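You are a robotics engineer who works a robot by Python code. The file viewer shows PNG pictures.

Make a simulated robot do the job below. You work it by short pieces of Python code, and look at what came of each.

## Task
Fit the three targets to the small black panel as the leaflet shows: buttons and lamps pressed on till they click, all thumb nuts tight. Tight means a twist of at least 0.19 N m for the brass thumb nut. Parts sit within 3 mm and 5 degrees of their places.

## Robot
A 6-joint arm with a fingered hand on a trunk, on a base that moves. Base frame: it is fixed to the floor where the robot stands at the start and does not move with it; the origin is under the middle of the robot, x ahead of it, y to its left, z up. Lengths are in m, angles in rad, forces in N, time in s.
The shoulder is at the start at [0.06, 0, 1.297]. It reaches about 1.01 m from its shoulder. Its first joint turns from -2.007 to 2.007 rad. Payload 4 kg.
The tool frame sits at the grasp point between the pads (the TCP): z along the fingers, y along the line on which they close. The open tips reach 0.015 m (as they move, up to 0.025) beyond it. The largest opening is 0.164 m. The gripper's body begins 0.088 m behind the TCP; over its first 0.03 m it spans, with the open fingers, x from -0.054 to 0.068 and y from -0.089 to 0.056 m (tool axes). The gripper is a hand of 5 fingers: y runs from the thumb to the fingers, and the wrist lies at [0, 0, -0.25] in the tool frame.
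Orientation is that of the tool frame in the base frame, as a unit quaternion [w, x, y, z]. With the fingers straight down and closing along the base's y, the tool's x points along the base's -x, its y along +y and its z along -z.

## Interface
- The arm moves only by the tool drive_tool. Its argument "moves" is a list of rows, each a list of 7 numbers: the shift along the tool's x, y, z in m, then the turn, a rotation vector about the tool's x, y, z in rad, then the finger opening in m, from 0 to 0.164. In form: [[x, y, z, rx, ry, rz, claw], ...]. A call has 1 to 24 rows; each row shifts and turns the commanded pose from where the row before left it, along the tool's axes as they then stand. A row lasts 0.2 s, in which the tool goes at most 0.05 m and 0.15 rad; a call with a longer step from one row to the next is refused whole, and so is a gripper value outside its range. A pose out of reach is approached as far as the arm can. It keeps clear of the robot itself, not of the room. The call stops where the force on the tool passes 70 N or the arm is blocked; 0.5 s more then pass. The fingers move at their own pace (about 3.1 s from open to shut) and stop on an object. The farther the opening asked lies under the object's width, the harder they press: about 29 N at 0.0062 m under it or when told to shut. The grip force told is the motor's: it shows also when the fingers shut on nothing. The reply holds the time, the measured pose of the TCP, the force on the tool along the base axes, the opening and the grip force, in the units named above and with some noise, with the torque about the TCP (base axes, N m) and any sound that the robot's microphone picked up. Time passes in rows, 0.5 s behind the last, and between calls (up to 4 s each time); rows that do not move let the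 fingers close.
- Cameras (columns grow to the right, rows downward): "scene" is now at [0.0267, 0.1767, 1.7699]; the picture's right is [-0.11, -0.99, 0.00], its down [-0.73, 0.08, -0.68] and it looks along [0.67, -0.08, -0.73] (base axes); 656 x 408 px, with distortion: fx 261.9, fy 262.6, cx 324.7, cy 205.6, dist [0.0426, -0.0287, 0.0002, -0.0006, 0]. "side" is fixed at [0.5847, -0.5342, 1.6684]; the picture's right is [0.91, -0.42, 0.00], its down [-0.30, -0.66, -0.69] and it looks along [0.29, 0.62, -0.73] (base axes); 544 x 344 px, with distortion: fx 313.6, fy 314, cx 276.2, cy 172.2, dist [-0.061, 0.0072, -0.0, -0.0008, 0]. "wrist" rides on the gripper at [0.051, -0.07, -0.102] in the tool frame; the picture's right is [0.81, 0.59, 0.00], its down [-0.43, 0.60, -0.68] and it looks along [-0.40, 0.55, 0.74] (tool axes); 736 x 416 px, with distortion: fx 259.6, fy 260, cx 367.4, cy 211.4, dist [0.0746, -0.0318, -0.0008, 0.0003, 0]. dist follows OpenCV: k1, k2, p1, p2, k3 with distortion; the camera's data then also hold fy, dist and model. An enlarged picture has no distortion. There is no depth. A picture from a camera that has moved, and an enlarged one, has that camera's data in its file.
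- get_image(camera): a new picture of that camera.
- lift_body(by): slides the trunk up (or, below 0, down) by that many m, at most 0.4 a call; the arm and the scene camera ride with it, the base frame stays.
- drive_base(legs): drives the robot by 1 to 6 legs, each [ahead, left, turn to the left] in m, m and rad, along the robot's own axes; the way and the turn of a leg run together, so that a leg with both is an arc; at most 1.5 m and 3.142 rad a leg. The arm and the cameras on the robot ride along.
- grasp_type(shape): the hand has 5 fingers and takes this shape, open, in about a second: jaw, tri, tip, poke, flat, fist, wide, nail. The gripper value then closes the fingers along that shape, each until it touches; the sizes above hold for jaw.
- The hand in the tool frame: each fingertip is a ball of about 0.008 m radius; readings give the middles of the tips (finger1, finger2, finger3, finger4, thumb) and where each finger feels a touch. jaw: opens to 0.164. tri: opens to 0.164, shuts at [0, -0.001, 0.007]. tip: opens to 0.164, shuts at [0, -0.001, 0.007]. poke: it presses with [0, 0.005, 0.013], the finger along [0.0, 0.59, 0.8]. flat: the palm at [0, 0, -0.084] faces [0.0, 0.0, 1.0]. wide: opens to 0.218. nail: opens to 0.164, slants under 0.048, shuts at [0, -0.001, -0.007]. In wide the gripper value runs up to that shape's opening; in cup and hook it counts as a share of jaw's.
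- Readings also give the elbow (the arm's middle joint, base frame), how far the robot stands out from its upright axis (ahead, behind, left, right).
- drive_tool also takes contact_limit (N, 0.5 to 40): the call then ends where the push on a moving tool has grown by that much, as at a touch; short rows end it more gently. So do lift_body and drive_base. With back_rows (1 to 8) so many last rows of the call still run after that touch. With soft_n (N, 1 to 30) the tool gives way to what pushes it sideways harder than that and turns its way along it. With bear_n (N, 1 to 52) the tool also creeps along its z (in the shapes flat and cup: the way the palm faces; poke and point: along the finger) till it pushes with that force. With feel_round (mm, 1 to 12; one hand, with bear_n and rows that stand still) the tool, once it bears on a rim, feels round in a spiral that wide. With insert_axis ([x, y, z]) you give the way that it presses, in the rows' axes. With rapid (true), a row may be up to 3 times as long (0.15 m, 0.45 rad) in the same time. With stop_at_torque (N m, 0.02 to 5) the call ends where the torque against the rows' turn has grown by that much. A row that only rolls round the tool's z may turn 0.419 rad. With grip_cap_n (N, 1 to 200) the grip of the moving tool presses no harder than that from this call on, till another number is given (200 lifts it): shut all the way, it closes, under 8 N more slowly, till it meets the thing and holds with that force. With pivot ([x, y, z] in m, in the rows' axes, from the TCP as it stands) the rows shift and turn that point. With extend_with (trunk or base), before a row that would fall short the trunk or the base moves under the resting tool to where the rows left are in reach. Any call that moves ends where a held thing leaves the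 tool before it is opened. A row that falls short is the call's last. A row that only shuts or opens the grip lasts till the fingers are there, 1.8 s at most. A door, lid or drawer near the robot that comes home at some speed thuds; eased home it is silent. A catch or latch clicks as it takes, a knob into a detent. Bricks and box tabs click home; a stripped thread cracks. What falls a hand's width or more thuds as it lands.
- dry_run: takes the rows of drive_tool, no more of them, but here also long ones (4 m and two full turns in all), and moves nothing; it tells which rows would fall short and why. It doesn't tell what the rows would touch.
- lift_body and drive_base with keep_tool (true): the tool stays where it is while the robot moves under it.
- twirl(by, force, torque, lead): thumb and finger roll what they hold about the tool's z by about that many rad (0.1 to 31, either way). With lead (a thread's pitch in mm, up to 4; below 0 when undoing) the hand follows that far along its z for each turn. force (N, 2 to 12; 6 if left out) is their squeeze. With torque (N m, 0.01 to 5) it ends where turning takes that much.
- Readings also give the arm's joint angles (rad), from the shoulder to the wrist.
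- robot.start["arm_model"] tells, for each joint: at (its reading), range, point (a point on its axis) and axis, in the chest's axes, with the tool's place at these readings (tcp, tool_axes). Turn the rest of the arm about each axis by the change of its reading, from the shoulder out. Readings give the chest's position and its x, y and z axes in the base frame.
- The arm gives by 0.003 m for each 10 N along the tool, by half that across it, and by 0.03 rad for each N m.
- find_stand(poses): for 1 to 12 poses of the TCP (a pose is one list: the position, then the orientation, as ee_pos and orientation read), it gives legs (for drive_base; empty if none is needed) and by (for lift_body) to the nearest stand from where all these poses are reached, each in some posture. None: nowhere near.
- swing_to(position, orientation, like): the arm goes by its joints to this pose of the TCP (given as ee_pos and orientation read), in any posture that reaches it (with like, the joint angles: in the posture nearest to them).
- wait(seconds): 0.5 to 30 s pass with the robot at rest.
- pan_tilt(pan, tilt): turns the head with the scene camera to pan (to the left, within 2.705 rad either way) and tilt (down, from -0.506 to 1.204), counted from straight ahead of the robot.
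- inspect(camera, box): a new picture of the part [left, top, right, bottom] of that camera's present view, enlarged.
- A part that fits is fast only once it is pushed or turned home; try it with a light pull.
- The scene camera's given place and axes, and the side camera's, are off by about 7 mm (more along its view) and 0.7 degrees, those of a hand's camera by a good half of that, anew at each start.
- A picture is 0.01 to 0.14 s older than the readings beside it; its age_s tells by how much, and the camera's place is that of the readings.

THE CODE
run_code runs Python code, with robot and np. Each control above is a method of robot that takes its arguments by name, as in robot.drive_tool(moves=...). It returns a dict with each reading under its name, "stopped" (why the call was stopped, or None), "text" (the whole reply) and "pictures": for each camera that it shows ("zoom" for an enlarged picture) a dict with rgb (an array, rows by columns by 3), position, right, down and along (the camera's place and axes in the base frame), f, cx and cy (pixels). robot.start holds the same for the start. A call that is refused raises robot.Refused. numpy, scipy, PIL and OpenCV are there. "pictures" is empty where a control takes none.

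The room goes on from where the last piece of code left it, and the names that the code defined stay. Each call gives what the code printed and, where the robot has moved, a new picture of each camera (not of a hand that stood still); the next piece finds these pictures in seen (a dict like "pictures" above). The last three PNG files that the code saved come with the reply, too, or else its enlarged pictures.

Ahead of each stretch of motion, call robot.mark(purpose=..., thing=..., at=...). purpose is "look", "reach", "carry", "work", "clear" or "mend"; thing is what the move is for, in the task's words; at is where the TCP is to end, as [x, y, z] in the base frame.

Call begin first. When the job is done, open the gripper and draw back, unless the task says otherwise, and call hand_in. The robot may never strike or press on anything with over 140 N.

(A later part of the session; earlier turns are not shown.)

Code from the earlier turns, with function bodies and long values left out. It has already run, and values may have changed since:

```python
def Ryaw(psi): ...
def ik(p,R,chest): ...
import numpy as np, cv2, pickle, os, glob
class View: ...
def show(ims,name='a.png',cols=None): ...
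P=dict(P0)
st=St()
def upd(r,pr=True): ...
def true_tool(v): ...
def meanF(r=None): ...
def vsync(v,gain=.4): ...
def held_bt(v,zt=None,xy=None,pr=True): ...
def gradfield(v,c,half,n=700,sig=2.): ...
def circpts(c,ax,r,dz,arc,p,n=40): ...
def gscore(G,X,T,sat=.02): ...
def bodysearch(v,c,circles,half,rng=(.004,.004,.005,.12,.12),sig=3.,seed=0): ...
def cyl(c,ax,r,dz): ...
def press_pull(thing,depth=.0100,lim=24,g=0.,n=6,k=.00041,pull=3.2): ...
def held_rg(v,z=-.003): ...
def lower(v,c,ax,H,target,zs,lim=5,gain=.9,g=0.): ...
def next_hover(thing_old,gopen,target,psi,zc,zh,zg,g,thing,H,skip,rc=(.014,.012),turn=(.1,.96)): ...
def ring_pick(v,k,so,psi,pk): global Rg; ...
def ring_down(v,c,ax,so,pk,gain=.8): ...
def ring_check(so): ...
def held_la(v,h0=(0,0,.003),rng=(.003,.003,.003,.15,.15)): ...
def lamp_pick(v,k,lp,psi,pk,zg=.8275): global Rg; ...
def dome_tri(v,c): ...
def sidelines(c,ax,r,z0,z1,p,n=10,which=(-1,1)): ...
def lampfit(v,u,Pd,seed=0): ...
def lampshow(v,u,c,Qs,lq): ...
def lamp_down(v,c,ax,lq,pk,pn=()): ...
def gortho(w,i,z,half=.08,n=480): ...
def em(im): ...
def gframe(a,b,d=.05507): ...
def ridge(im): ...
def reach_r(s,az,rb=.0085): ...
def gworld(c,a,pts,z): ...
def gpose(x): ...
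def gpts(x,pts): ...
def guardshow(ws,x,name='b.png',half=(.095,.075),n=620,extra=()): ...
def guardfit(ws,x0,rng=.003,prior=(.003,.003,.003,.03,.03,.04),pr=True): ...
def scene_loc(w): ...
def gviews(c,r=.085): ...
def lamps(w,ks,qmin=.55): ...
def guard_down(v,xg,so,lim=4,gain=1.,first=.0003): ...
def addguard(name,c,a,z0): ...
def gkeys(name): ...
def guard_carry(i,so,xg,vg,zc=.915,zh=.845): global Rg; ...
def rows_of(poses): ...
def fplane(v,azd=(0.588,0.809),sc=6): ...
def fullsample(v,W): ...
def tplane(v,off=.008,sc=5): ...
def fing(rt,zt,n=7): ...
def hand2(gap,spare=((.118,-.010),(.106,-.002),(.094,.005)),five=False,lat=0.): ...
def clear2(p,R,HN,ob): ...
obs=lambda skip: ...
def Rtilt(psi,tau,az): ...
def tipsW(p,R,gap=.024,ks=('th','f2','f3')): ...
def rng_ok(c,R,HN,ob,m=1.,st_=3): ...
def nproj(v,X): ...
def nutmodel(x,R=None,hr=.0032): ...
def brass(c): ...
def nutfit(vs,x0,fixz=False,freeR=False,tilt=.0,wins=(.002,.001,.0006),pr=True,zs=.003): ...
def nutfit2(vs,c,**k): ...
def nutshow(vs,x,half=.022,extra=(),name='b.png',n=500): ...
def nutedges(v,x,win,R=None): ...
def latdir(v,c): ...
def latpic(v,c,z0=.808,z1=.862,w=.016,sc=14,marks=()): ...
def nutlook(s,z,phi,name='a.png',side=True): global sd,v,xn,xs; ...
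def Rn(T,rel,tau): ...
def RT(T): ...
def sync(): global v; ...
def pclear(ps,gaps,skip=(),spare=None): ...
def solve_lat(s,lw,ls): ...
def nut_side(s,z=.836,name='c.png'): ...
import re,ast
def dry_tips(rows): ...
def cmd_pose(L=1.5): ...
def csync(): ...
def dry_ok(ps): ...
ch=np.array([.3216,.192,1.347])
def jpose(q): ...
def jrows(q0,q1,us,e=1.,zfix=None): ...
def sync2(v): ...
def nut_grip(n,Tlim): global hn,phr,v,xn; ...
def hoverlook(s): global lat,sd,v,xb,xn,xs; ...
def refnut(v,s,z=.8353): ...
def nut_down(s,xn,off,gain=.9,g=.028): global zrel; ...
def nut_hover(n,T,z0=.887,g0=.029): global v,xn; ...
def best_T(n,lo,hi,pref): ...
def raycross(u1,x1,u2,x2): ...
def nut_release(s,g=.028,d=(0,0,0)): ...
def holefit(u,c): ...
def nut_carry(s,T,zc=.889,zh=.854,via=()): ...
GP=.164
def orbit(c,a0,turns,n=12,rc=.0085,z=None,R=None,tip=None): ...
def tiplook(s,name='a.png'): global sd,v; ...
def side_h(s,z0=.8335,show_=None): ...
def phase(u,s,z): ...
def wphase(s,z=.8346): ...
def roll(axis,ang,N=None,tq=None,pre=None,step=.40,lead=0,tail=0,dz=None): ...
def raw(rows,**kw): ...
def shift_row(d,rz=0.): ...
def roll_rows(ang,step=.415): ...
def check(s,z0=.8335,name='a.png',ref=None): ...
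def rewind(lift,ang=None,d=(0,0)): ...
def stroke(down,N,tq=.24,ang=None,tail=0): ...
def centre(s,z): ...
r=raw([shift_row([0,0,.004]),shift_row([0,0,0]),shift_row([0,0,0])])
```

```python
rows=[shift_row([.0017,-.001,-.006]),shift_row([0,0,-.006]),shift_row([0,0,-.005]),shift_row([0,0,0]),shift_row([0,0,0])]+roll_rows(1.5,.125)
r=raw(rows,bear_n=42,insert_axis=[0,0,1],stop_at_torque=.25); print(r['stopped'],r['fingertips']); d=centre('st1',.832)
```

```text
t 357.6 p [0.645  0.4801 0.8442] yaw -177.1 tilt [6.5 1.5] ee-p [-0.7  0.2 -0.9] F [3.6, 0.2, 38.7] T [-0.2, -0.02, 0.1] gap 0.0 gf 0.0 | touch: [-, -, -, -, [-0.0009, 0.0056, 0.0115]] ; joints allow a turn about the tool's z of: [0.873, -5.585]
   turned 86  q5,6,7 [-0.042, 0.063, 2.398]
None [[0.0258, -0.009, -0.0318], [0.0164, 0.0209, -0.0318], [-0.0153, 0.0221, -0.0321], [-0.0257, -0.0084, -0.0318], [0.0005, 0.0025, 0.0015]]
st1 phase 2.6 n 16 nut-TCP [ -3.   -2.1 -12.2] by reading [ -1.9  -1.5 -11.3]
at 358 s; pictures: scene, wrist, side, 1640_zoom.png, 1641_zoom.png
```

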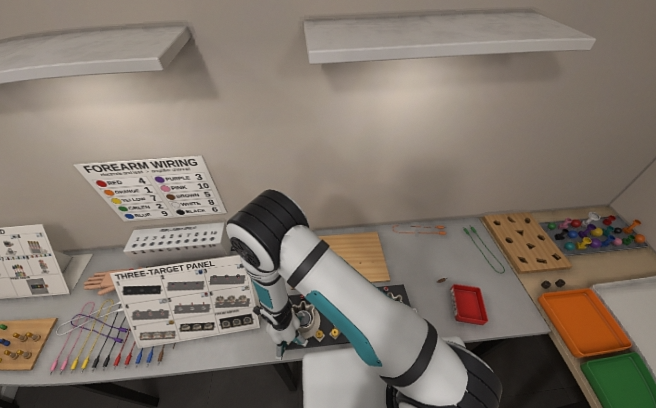

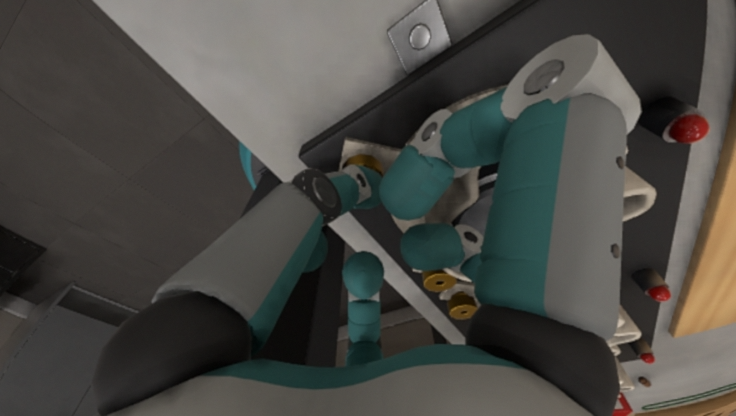

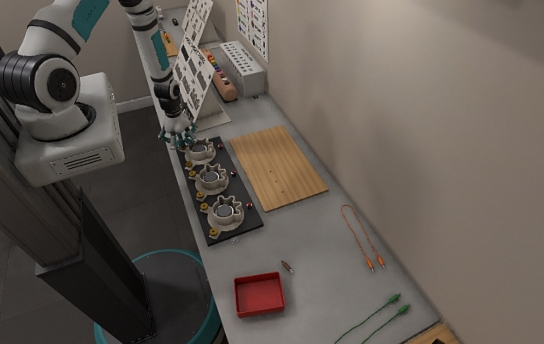

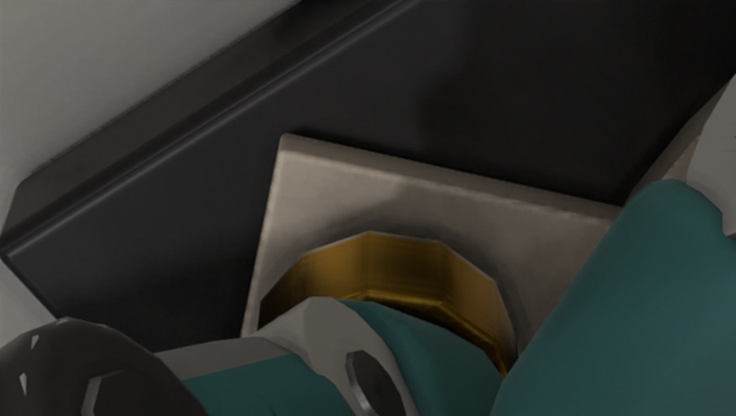

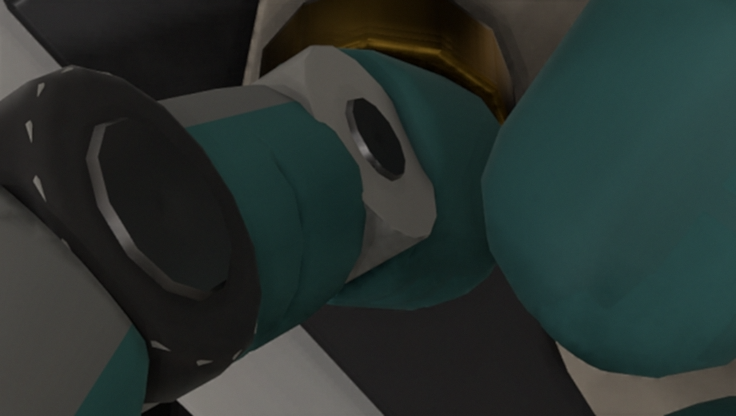

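```python
def goto_nut(s,zt=.877,zh=.8565,q7=-2.90):
    csync(); tgt=np.r_[P[s][:2],zh]; ang=st.r['joint angles'][6]-q7
    az0=np.arctan2(st.cp[1]-.192,st.cp[0]-.382); az1=np.arctan2(tgt[1]-.192,tgt[0]-.382); ang=ang+(az1-az0)   # base joint's share
    psi1=st.psi+ang; n=max(int(np.ceil(abs(ang)/.42)),8); p0=st.cp.copy(); R0=st.cR.copy(); ps=[(np.r_[p0[:2],min(p0[2]+.03,.866)],Ryaw(st.psi),GP)]
    for k in range(1,n+1):
        u=k/n; w=np.clip((u-.12)/.62,0,1); w=w*w*(3-2*w); z=zt if u<=.72 else zt+(zh-zt)*min(1,(u-.72)/.28)
        ps.append((np.r_[p0[:2]+(tgt[:2]-p0[:2])*w,z],Ryaw(st.psi+ang*u),GP))
    assert dry_ok(ps)
    robot.mark(purpose='reach',thing='thumb nut',at=[*tgt[:2],.849])
    r=robot.drive_tool(moves=[list(map(float,q)) for q in rows_of(ps)],rapid=True); upd(r); st.psi=psi1; csync(); print('   q5,6,7',r['joint angles'][4:],r['fingertips'][4],st.cp.round(4)); return r
print(st.r['joint angles'],np.degrees(st.psi))
for s in ['st1','st2','st3','st4','st5','st6']:
    print(s,ik(np.r_[P[s][:2],.85],Ryaw(np.radians(-90)),ch)[0].round(2), np.degrees(np.arctan2(P[s][1]-.192,P[s][0]-.382)).round(1))
```

```text
[-0.843, 1.03, 0.0, 2.042, -0.042, 0.063, 2.398] -177.24098427989182
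st1 [-0.83  1.02  0.    2.05  0.01  0.07  0.82] 47.8
st2 [-0.6   1.    0.    2.25 -0.   -0.1   0.6 ] 34.3
st3 [-0.44  1.    0.    2.31 -0.   -0.17  0.44] 25.2
st4 [-0.05  1.01  0.    2.38  0.   -0.25  0.04] 2.6
st5 [ 0.17  1.01  0.    2.37  0.   -0.24 -0.17] -9.7
st6 [ 0.54  1.    0.    2.29  0.01 -0.14 -0.55] -31.1
at 358 s; pictures: none, as the robot has not moved
```

```python
robot.mark(purpose='clear',thing='thumb nut',at=[*P['st1'][:2],.877])
r=goto_nut('st2'); d=centre('st2',.835); u,x,h=side_h('st1',.832); tiplook('st2')
```

```text
t 361.1 p [0.641  0.369  0.8572] yaw 113.2 tilt [-6.5 -1.6] ee-p [-0.2  1.1 -0.8] F [0.3, 0.3, 0.3] T [0.01, 0.0, 0.02] gap 0.0 gf 0.1 | joints allow a turn about the tool's z of: [5.934, -0.175]
   q5,6,7 [-0.031, -0.089, -2.911] [0.0, -0.0002, 0.0075] [0.6408 0.369  0.8572]
st2 phase 24.6 n 17 nut-TCP [ -1.5  -0.3 -22.2] by reading [  0.   -1.5 -21.4]
Traceback (most recent call last):
  File "code179", line 2, in <module>
    r=goto_nut('st2'); d=centre('st2',.835); u,x,h=side_h('st1',.832); tiplook('st2')
                                                   ~~~~~~^^^^^^^^^^^^
  File "code162", line 8, in side_h
    x=best[1]; pos=u.pose()[0]; d=x[:3]-pos; t=((P[s][:2]-pos[:2])@d[:2])/(d[:2]@d[:2]); h=pos[2]+t*d[2]
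      ~~~~^^^
TypeError: 'NoneType' object is not subscriptable
at 361 s; pictures: scene, wrist, side, 1653_zoom.png, 1654_zoom.png, 1656_zoom.png
```

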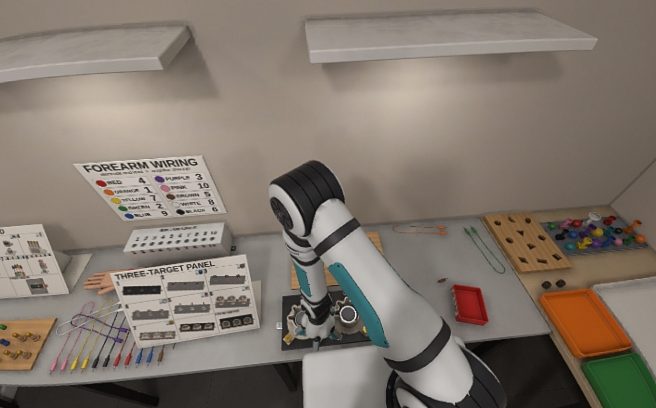

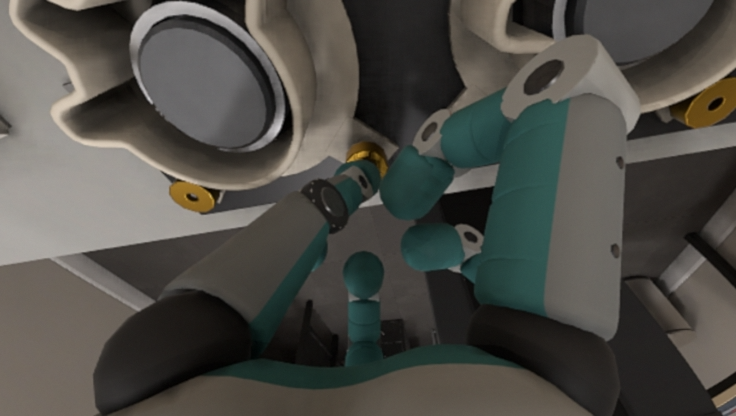

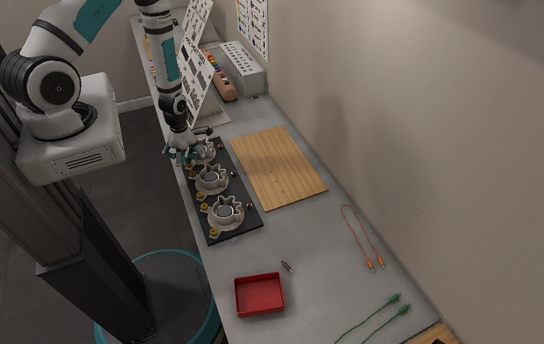

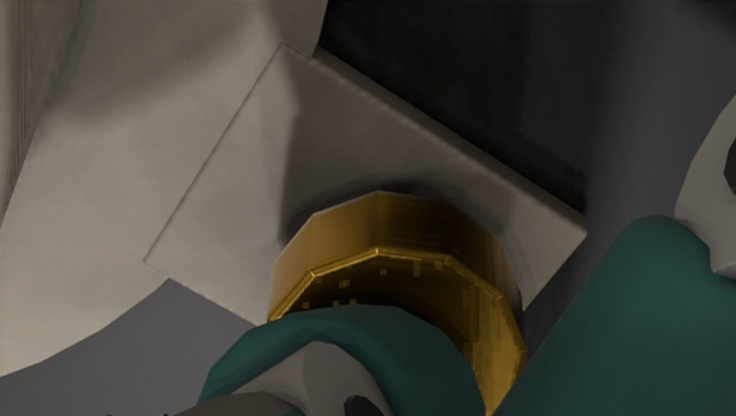

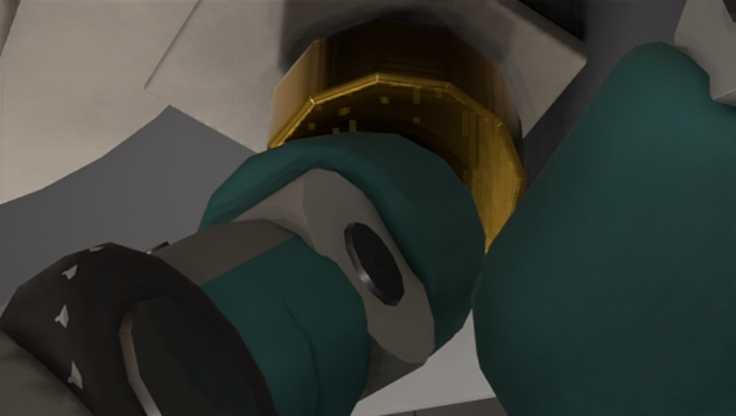

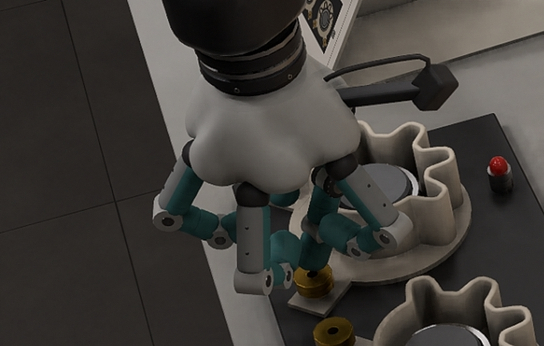

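```python
def qphase(s,z):
    v=View('wrist','tmp').coverP(np.r_[P[s][:2],z-.007],.018); out=[]
    for ph in np.radians([0,7.5,15,22.5]):
        try:
            x=nutfit([v],np.r_[P[s][:2],z,ph],fixz=True,wins=(.003,.0012,.0006),pr=False); out.append((nutfit.cost-.01*nutfit.n,x))
        except Exception: pass
    return np.degrees(min(out,key=lambda a:a[0])[1][3])%30 if out else np.nan
def try_h(s,z):
    try: return side_h(s,z)[2]
    except Exception: return np.nan
def rundown(s,d,nmax=5,k0=0):
    import io,contextlib
    robot.mark(purpose='work',thing='thumb nut',at=[*P[s][:2],.848])
    csync(); xy=st.cp[:2]+d[:2]; zc=st.cp[2]+d[2]+.0155+.0    # commanded height of first touch
    ph=qphase(s,.835-.00073*k0); tot=0
    for k in range(k0,nmax):
        N=14 if k<3 else 22; zp=zc-N*.00037-.0003; ang=2.92-st.r['joint angles'][6]; dd=np.r_[xy,zp]-st.cp
        with contextlib.redirect_stdout(io.StringIO()): r=raw([shift_row(dd*[1,1,.65]),shift_row(dd*[0,0,.35])]+roll_rows(ang),**({'stop_at_torque':.085} if k>=3 else {}))
        t=np.degrees(raw.turned); z=.835-.00073*(k+1); p2=qphase(s,max(z,.832)); slip=(p2-(ph-t)+15)%30-15; ph=p2; tot+=t
        with contextlib.redirect_stdout(io.StringIO()): h=try_h(s,max(z,.832))
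        print('stroke',k+1,'turned %.0f slip %.0f top %.4f'%(t,slip,h),'F',r['force'],'Tz',r['torque'][2],'q',r['joint angles'][4:],'|',r['stopped'],'|',re.findall('heard.*',r['text']))
        zc-=.00073*t/335
        if r['stopped'] or (k>=3 and abs(slip)>6) or k==nmax-1: return r
        dd=np.r_[xy,zc+.0055]-st.cp
        with contextlib.redirect_stdout(io.StringIO()): r=raw([shift_row(dd)]+roll_rows(-(r['joint angles'][6]+2.92)))
        if r['stopped'] or 'short' in r['text']: print(r['text']); return r
r=rundown('st2',np.array([-.001,-.0006,-.022]),nmax=4)
```

```text
stroke 1 turned 334 slip 14 top 0.8346 F [0.5, -2.3, 17.2] Tz 0.0 q [0.01, -0.105, 2.882] | None | []
stroke 2 turned 334 slip 4 top 0.8335 F [-0.5, 3.1, 18.2] Tz 0.03 q [-0.028, -0.113, 2.936] | None | []
stroke 3 turned 336 slip -11 top 0.8329 F [-1.5, 0.6, 13.2] Tz 0.03 q [-0.017, -0.106, 2.927] | None | []
stroke 4 turned 334 slip 13 top 0.8329 F [3.6, -1.7, 25.8] Tz 0.02 q [0.017, -0.115, 2.882] | None | []
at 388 s; pictures: scene, wrist, side, 1715_zoom.png, 1716_zoom.png, 1718_zoom.png
```

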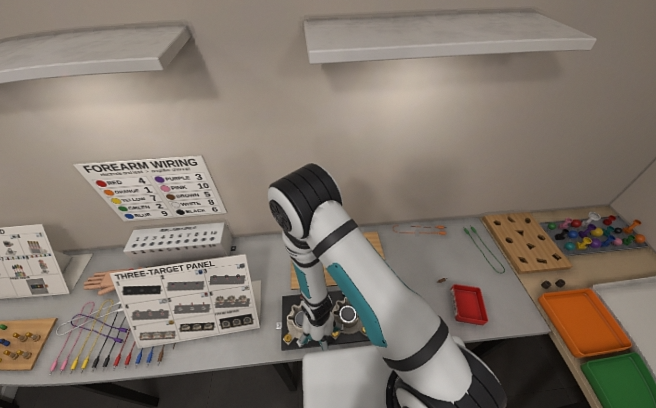

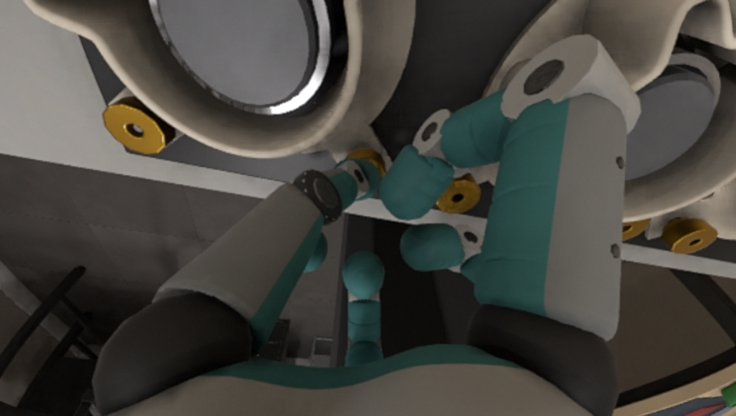

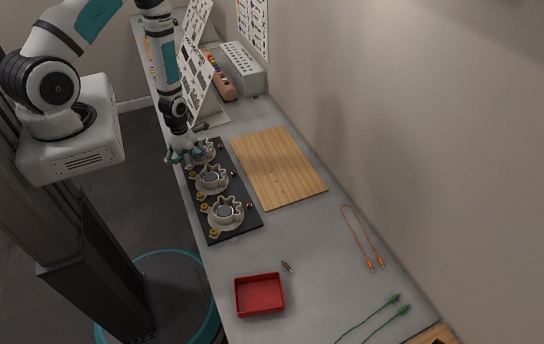

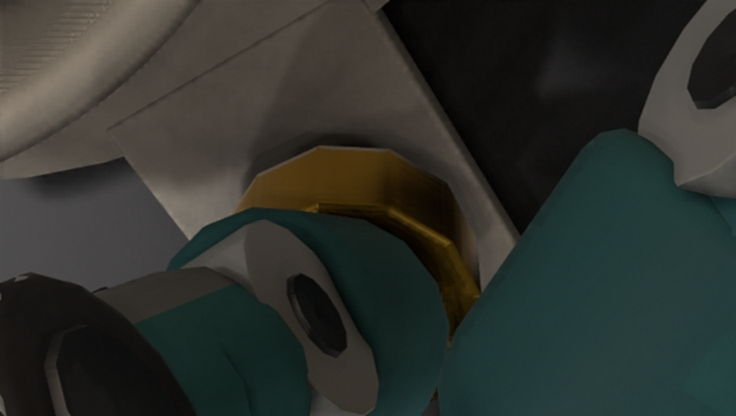

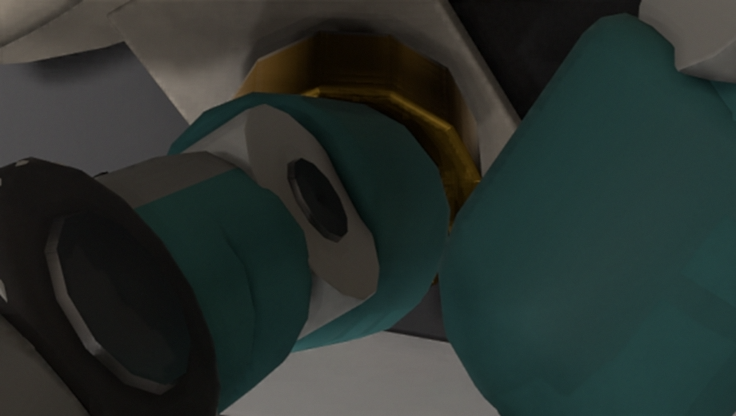

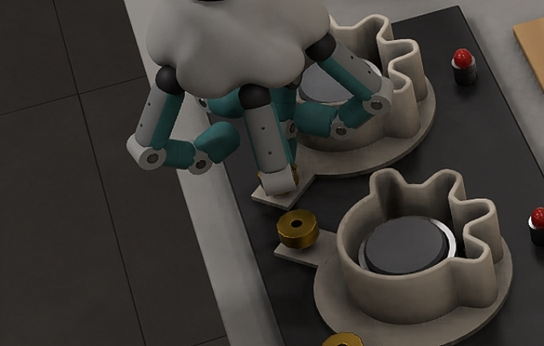

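```python
r=raw([shift_row([0,0,.012]),shift_row([0,0,.004])]+roll_rows(-(st.r['joint angles'][6]+2.92)))
def sideshow(ss,z0=.832,name='a.png'):
    ims=[]
    for s in ss:
        try:
            u,x,h=side_h(s,z0); ims.append(u.aim(np.r_[P[s][:2],.826],(.02,.02),450,marks=nutmodel(np.r_[P[s][:2],.8321,x[3],0,0])[0][::3],gain=1.6))
        except Exception as ex: print(s,'hidden')
    if ims: show(ims,name,min(3,len(ims)))
sideshow(['st2','st3']); d=centre('st2',.832)
```

```text
t 391.6 p [0.6399 0.3687 0.8559] yaw 110.9 tilt [-6.4 -3.2] ee-p [-0.7  0.1  0.2] F [0.2, 0.5, -0.1] T [0.02, -0.03, -0.03] gap 0.0 gf 0.1 | joints allow a turn about the tool's z of: [5.934, -0.175]
   turned -332  q5,6,7 [-0.012, -0.093, -2.89]
st2 top z 0.8322 lat -0.12 n 32
st3 top z 0.8349 lat -0.13 n 41
st2 phase 25.7 n 20 nut-TCP [  0.3   0.7 -23.9] by reading [  1.6  -0.2 -24.1]
at 392 s; pictures: scene, wrist, side, a.png
```

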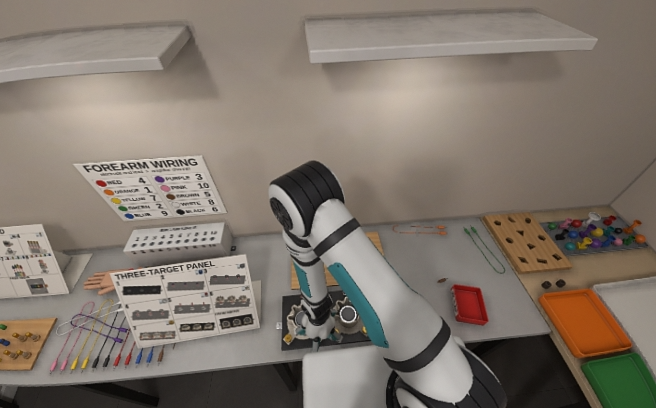

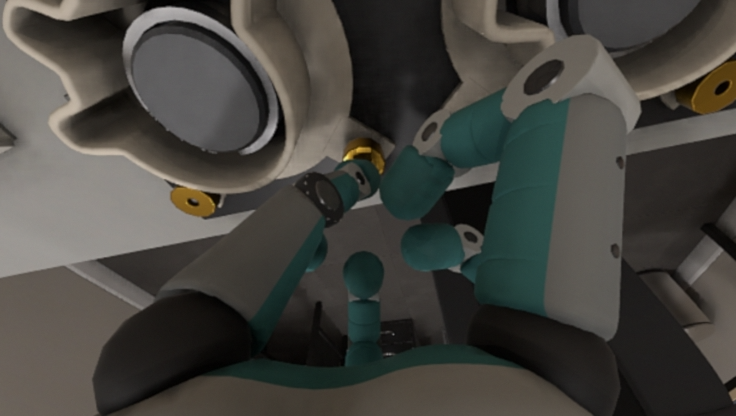

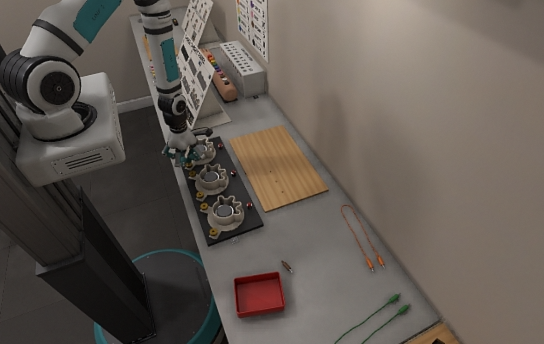

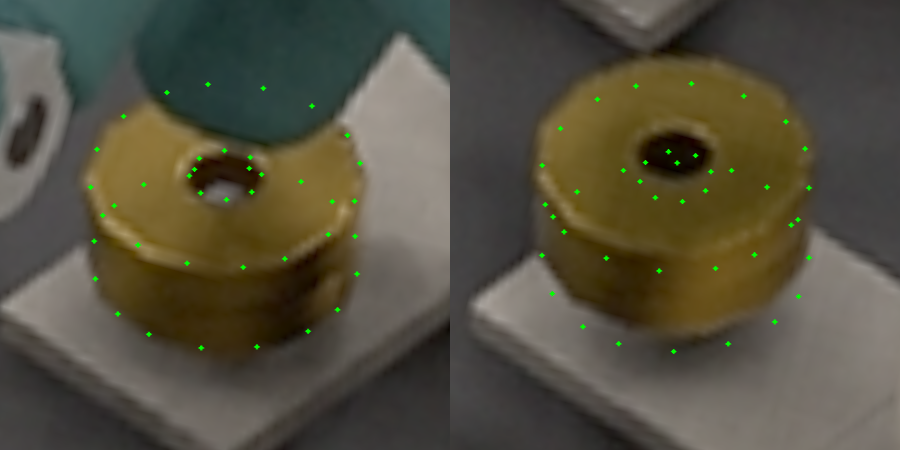

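```python
def snug(s,down,N=24,more=True):
    ph=qphase(s,.832)
    r=raw([shift_row(np.array(down)*[1,1,.6]),shift_row([0,0,down[2]*.4]),shift_row([0,0,0])]+roll_rows(np.radians(20))); p2=qphase(s,.832); t=(ph-p2+5)%30-5; print('nut turned %.1f of 20'%t); return t
t=snug('st2',[.0004,.0004,-(.0239-.0155+.0085)])
while t>15 and st.r['joint angles'][6]<1.:
    raw(roll_rows(np.radians(70))); ph=qphase('st2',.832); raw(roll_rows(np.radians(20))); t=(ph-qphase('st2',.832)+5)%30-5; print('nut turned %.1f of 20'%t)
```

```text
t 393.0 p [0.6437 0.3686 0.8462] yaw 91.0 tilt [ 4.5 -3.3] ee-p [-1.2 -0.7 -0.1] F [5.9, -3.1, 22.8] T [0.01, 0.06, 0.01] gap 0.0 gf 0.0 | touch: [-, -, -, -, [-0.0004, 0.0053, 0.0121]] ; joints allow a turn about the tool's z of: [5.585, -0.524]
   turned 20  q5,6,7 [0.045, -0.11, -2.599]
nut turned 0.5 of 20
at 393 s; pictures: scene, wrist, side, 1735_zoom.png, 1742_zoom.png, 1743_zoom.png
```

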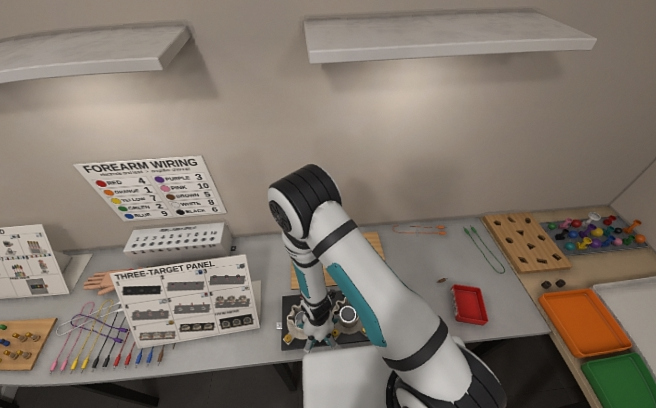

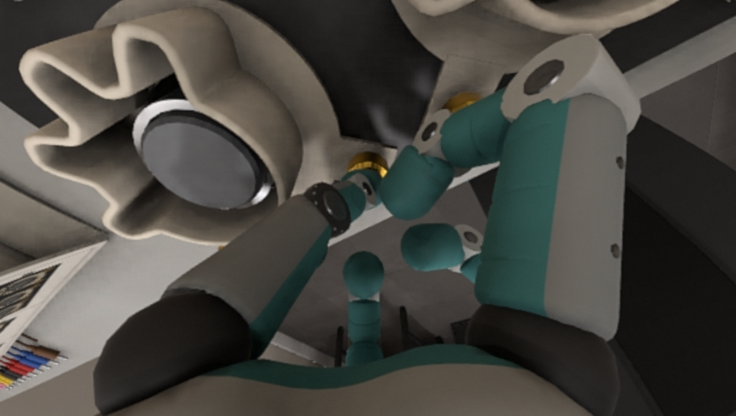

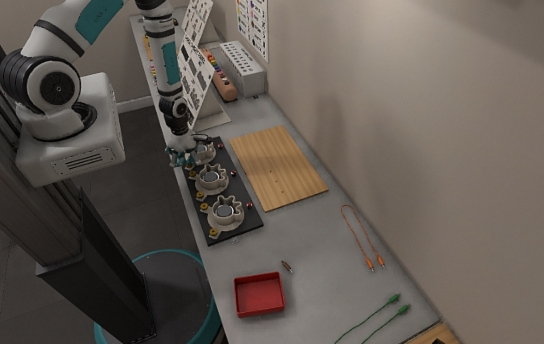

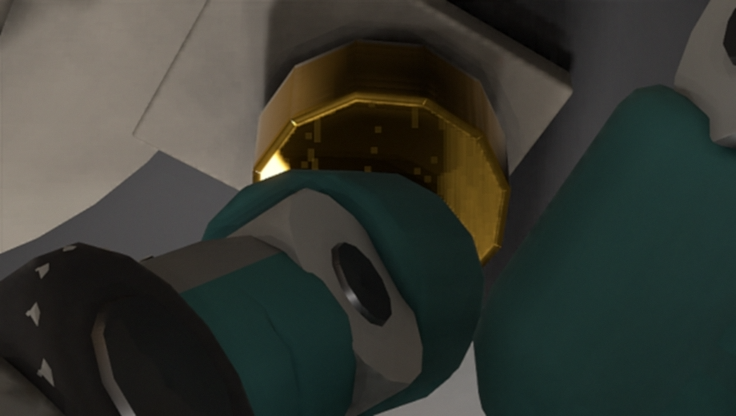

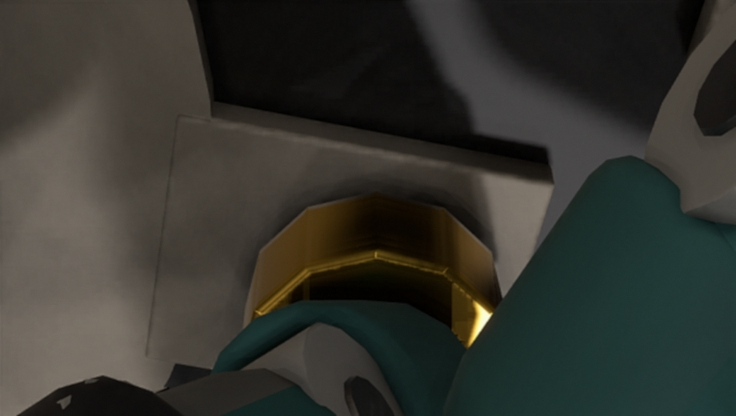

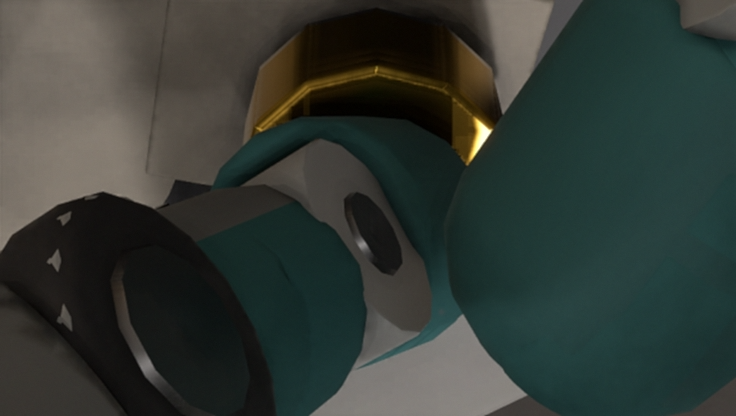

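```python
import io,contextlib
def goto_nut(s,zt=.877,zh=.8565,q7=-2.91,nmin=8):
    csync(); tgt=np.r_[P[s][:2],zh]; ang=st.r['joint angles'][6]+st.r['joint angles'][4]-q7
    az0=np.arctan2(st.cp[1]-.192,st.cp[0]-.382); az1=np.arctan2(tgt[1]-.192,tgt[0]-.382); ang=ang+(az1-az0)
    psi1=st.psi+ang; n=max(int(np.ceil(abs(ang)/.42)),nmin); p0=st.cp.copy(); ps=[(np.r_[p0[:2],min(p0[2]+.03,zt-.003)],Ryaw(st.psi),GP)]
    for k in range(1,n+1):
        u=k/n; w=np.clip((u-.1)/.64,0,1); w=w*w*(3-2*w); z=zt if u<=.72 else zt+(zh-zt)*min(1,(u-.72)/.28)
        ps.append((np.r_[p0[:2]+(tgt[:2]-p0[:2])*w,z],Ryaw(st.psi+ang*u),GP))
    assert dry_ok(ps)
    robot.mark(purpose='reach',thing='thumb nut',at=[*tgt[:2],.849])
    r=robot.drive_tool(moves=[list(map(float,q)) for q in rows_of(ps)],rapid=True); upd(r); st.psi=psi1; csync(); print('   q5,6,7',r['joint angles'][4:],r['fingertips'][4],st.cp.round(4)); return r
def quiet(f,*a,**k):
    with contextlib.redirect_stdout(io.StringIO()): return f(*a,**k)
def rundown(s,d,nmax=5):
    robot.mark(purpose='work',thing='thumb nut',at=[*P[s][:2],.848])
    csync(); xy=st.cp[:2]+d[:2]; zc=st.cp[2]+d[2]+.0155
    def rep(r,txt): print(txt,'F',r['force'],'Tz',r['torque'][2],'q',r['joint angles'][4:],'|',r['stopped'],'|',re.findall('heard.*',r['text']))
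    for k in range(nmax):
        N=14 if k<3 else 19; zp=zc-N*.00034-.0003; q=st.r['joint angles']; ang=2.92-q[6]-q[4]; dd=np.r_[xy,zp]-st.cp
        ang=ang if k<3 else ang-.35 if k==3 else 1.3
        r=quiet(raw,[shift_row(dd*[1,1,.7]),shift_row(dd*[0,0,.3])]+roll_rows(ang)); t=np.degrees(raw.turned); zc-=.00073*t/335; rep(r,'stroke %d turned %.0f'%(k+1,t))
        if r['stopped'] or 'short' in r['text']: return False
        if k>=3:
            ph=qphase(s,.832); r=quiet(raw,roll_rows(.35)); t=(ph-qphase(s,.832)+5)%30-5; rep(r,'   nut turned %.1f of 20'%t)
            if t<12: return True
            if k==nmax-1: return False
        dd=np.r_[xy,zc+.007]-st.cp; q=r['joint angles']
        r=quiet(raw,[shift_row(dd)]+roll_rows(-(q[6]+q[4]+2.92) if k<3 else -1.7))
        if r['stopped'] or 'short' in r['text']: print(r['text']); return False
robot.mark(purpose='clear',thing='thumb nut',at=[*P['st2'][:2],.863])
r=goto_nut('st3',zt=.864,nmin=4); d=centre('st3',.835); dr=np.r_[P['st3'][:2],.835]-np.array(r['ee_pos']); assert np.hypot(*d[:2])<.004
ok=rundown('st3',.65*d+.35*dr); print('seated',ok)
```

```text
t 394.4 p [0.6413 0.3139 0.8575] yaw 101.9 tilt [-5.6  3.7] ee-p [-1.8  0.7 -1.3] F [-0.8, -0.1, -0.2] T [0.0, -0.02, -0.01] gap 0.0 gf 0.1 | joints allow a turn about the tool's z of: [5.934, 0.0]
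   q5,6,7 [-0.031, -0.166, -2.876] [-0.0006, -0.0008, 0.0059] [0.6396 0.3135 0.8561]
st3 phase 9.0 n 19 nut-TCP [ -1.6   0.6 -22.5] by reading [  0.5  -1.  -21.2]
stroke 1 turned 334 F [0.0, 0.9, 13.3] Tz 0.03 q [-0.009, -0.18, 2.932] | None | []
stroke 2 turned 335 F [3.4, -5.1, 19.1] Tz -0.02 q [0.031, -0.18, 2.901] | None | []
stroke 3 turned 335 F [3.4, -5.0, 19.0] Tz 0.01 q [0.03, -0.178, 2.89] | None | []
stroke 4 turned 315 F [3.3, -1.7, 23.1] Tz 0.1 q [-0.005, -0.18, 2.571] | None | []
   nut turned 5.9 of 20 F [4.9, -4.2, 24.6] Tz 0.06 q [0.03, -0.187, 2.892] | None | []
seated True
at 421 s; pictures: scene, wrist, side, 1797_zoom.png, 1804_zoom.png, 1805_zoom.png
```

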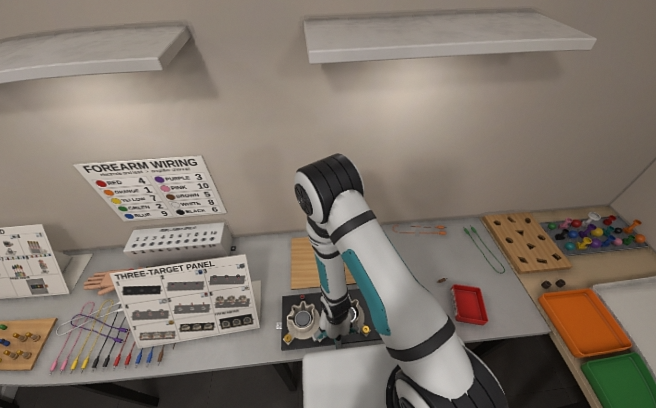

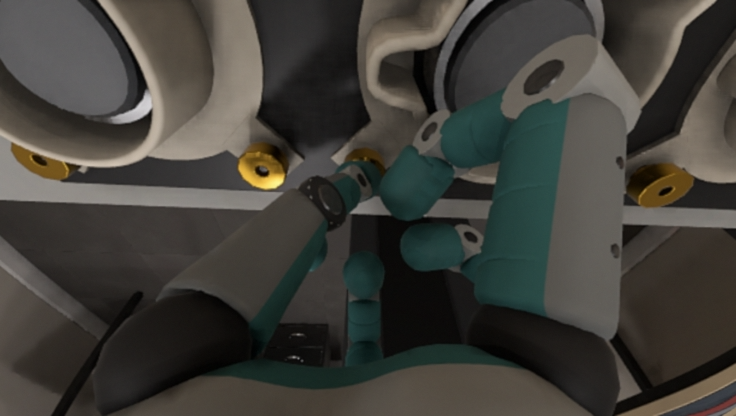

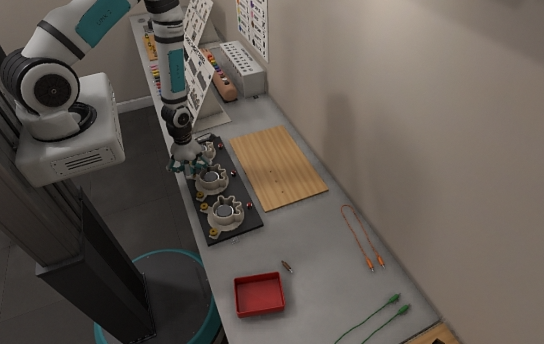

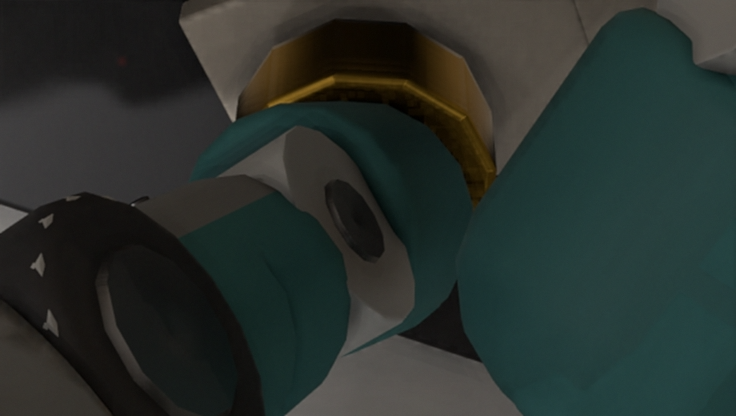

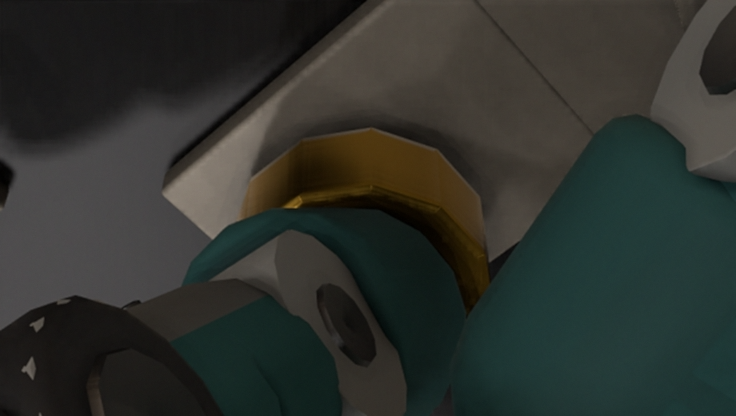

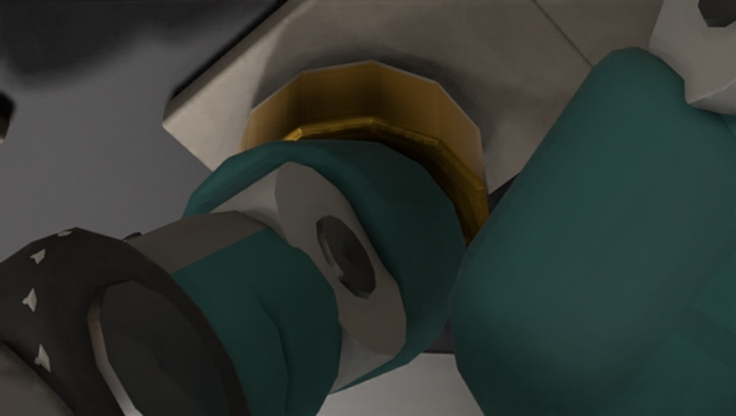

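```python
def next_nut(prev,s,zt):
    robot.mark(purpose='clear',thing='thumb nut',at=[*P[prev][:2],zt])
    r=goto_nut(s,zt=zt); d=centre(s,.835); dr=np.r_[P[s][:2],.835]-np.array(r['ee_pos']); assert np.hypot(*d[:2])<.004
    ok=rundown(s,.65*d+.35*dr); print('seated',ok); return ok
next_nut('st3','st4',.877)
```

```text
t 425.0 p [0.64   0.2022 0.8569] yaw 79.8 tilt [-2.8 -3. ] ee-p [-1.1  1.   0.5] F [-0.3, -0.2, 0.5] T [-0.02, -0.02, -0.01] gap 0.0 gf 0.2 | joints allow a turn about the tool's z of: [5.934, 0.0]
   q5,6,7 [0.007, -0.239, -2.916] [-0.0004, 0.0009, 0.0061] [0.6384 0.2032 0.8561]
st4 phase 15.1 n 15 nut-TCP [ -1.8   0.6 -21.9] by reading [ -0.5   0.3 -22.4]
stroke 1 turned 334 F [1.2, -0.5, 18.8] Tz 0.0 q [-0.007, -0.264, 2.929] | None | []
stroke 2 turned 335 F [-3.1, -4.5, 16.6] Tz 0.01 q [-0.003, -0.255, 2.934] | None | []
stroke 3 turned 335 F [-0.8, -3.9, 18.9] Tz 0.04 q [0.005, -0.258, 2.92] | None | []
stroke 4 turned 315 F [2.5, 0.8, 25.8] Tz 0.03 q [0.016, -0.257, 2.559] | None | []
   nut turned 9.6 of 20 F [1.7, -3.7, 27.7] Tz 0.06 q [-0.002, -0.258, 2.916] | None | []
seated True
at 452 s; pictures: scene, wrist, side, 1859_zoom.png, 1866_zoom.png, 1867_zoom.png
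```

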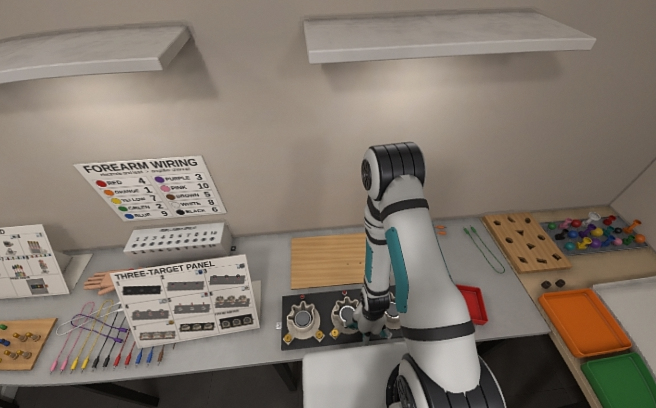

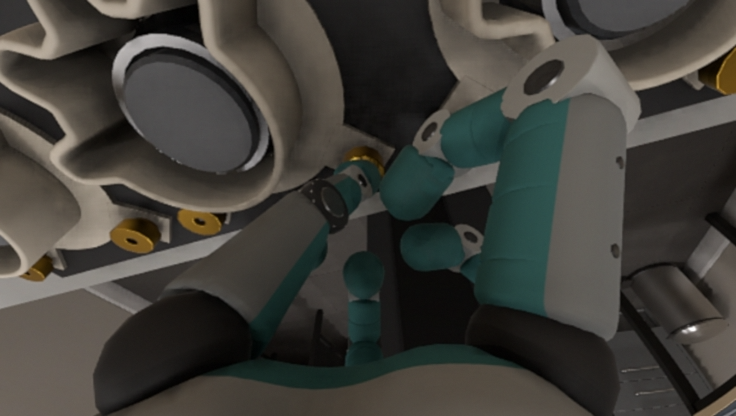

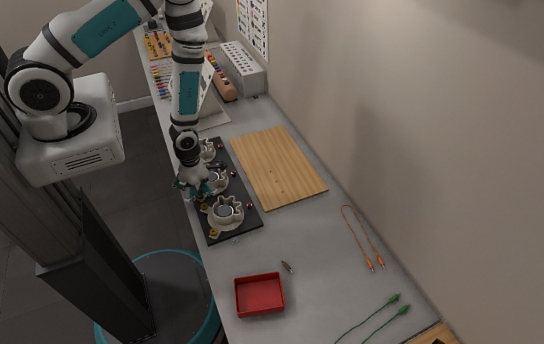

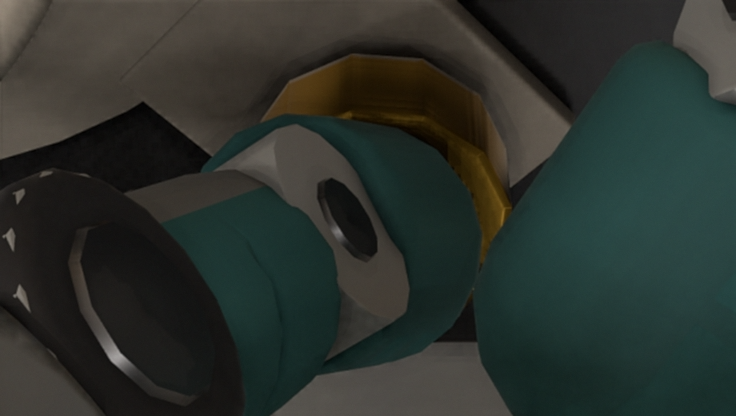

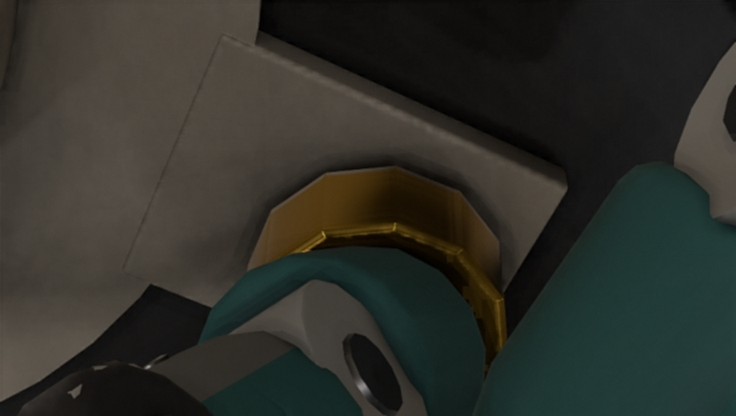

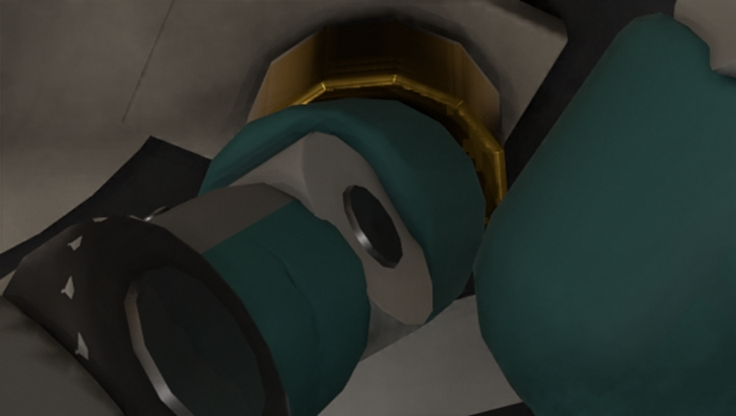

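```python
def extra(s,ang=.83):
    ph=qphase(s,.832); z0=st.cp[2]
    quiet(raw,[shift_row([0,0,.013])]+roll_rows(-ang)+[shift_row([0,0,-.003])])
    r=quiet(raw,[shift_row([0,0,-.007]),shift_row([0,0,-.003])]+roll_rows(ang,.28)); t=(ph-qphase(s,.832)+3)%30-3; print('nut turned %.1f (mod 30) of %.0f'%(t,np.degrees(ang)),r['force'],r['torque'])
extra('st4')
```

```text
nut turned -0.7 (mod 30) of 48 [2.5, -1.2, 16.0] [-0.03, 0.04, 0.0]
at 455 s; pictures: scene, wrist, side, 1871_zoom.png, 1883_zoom.png, 1884_zoom.png
```

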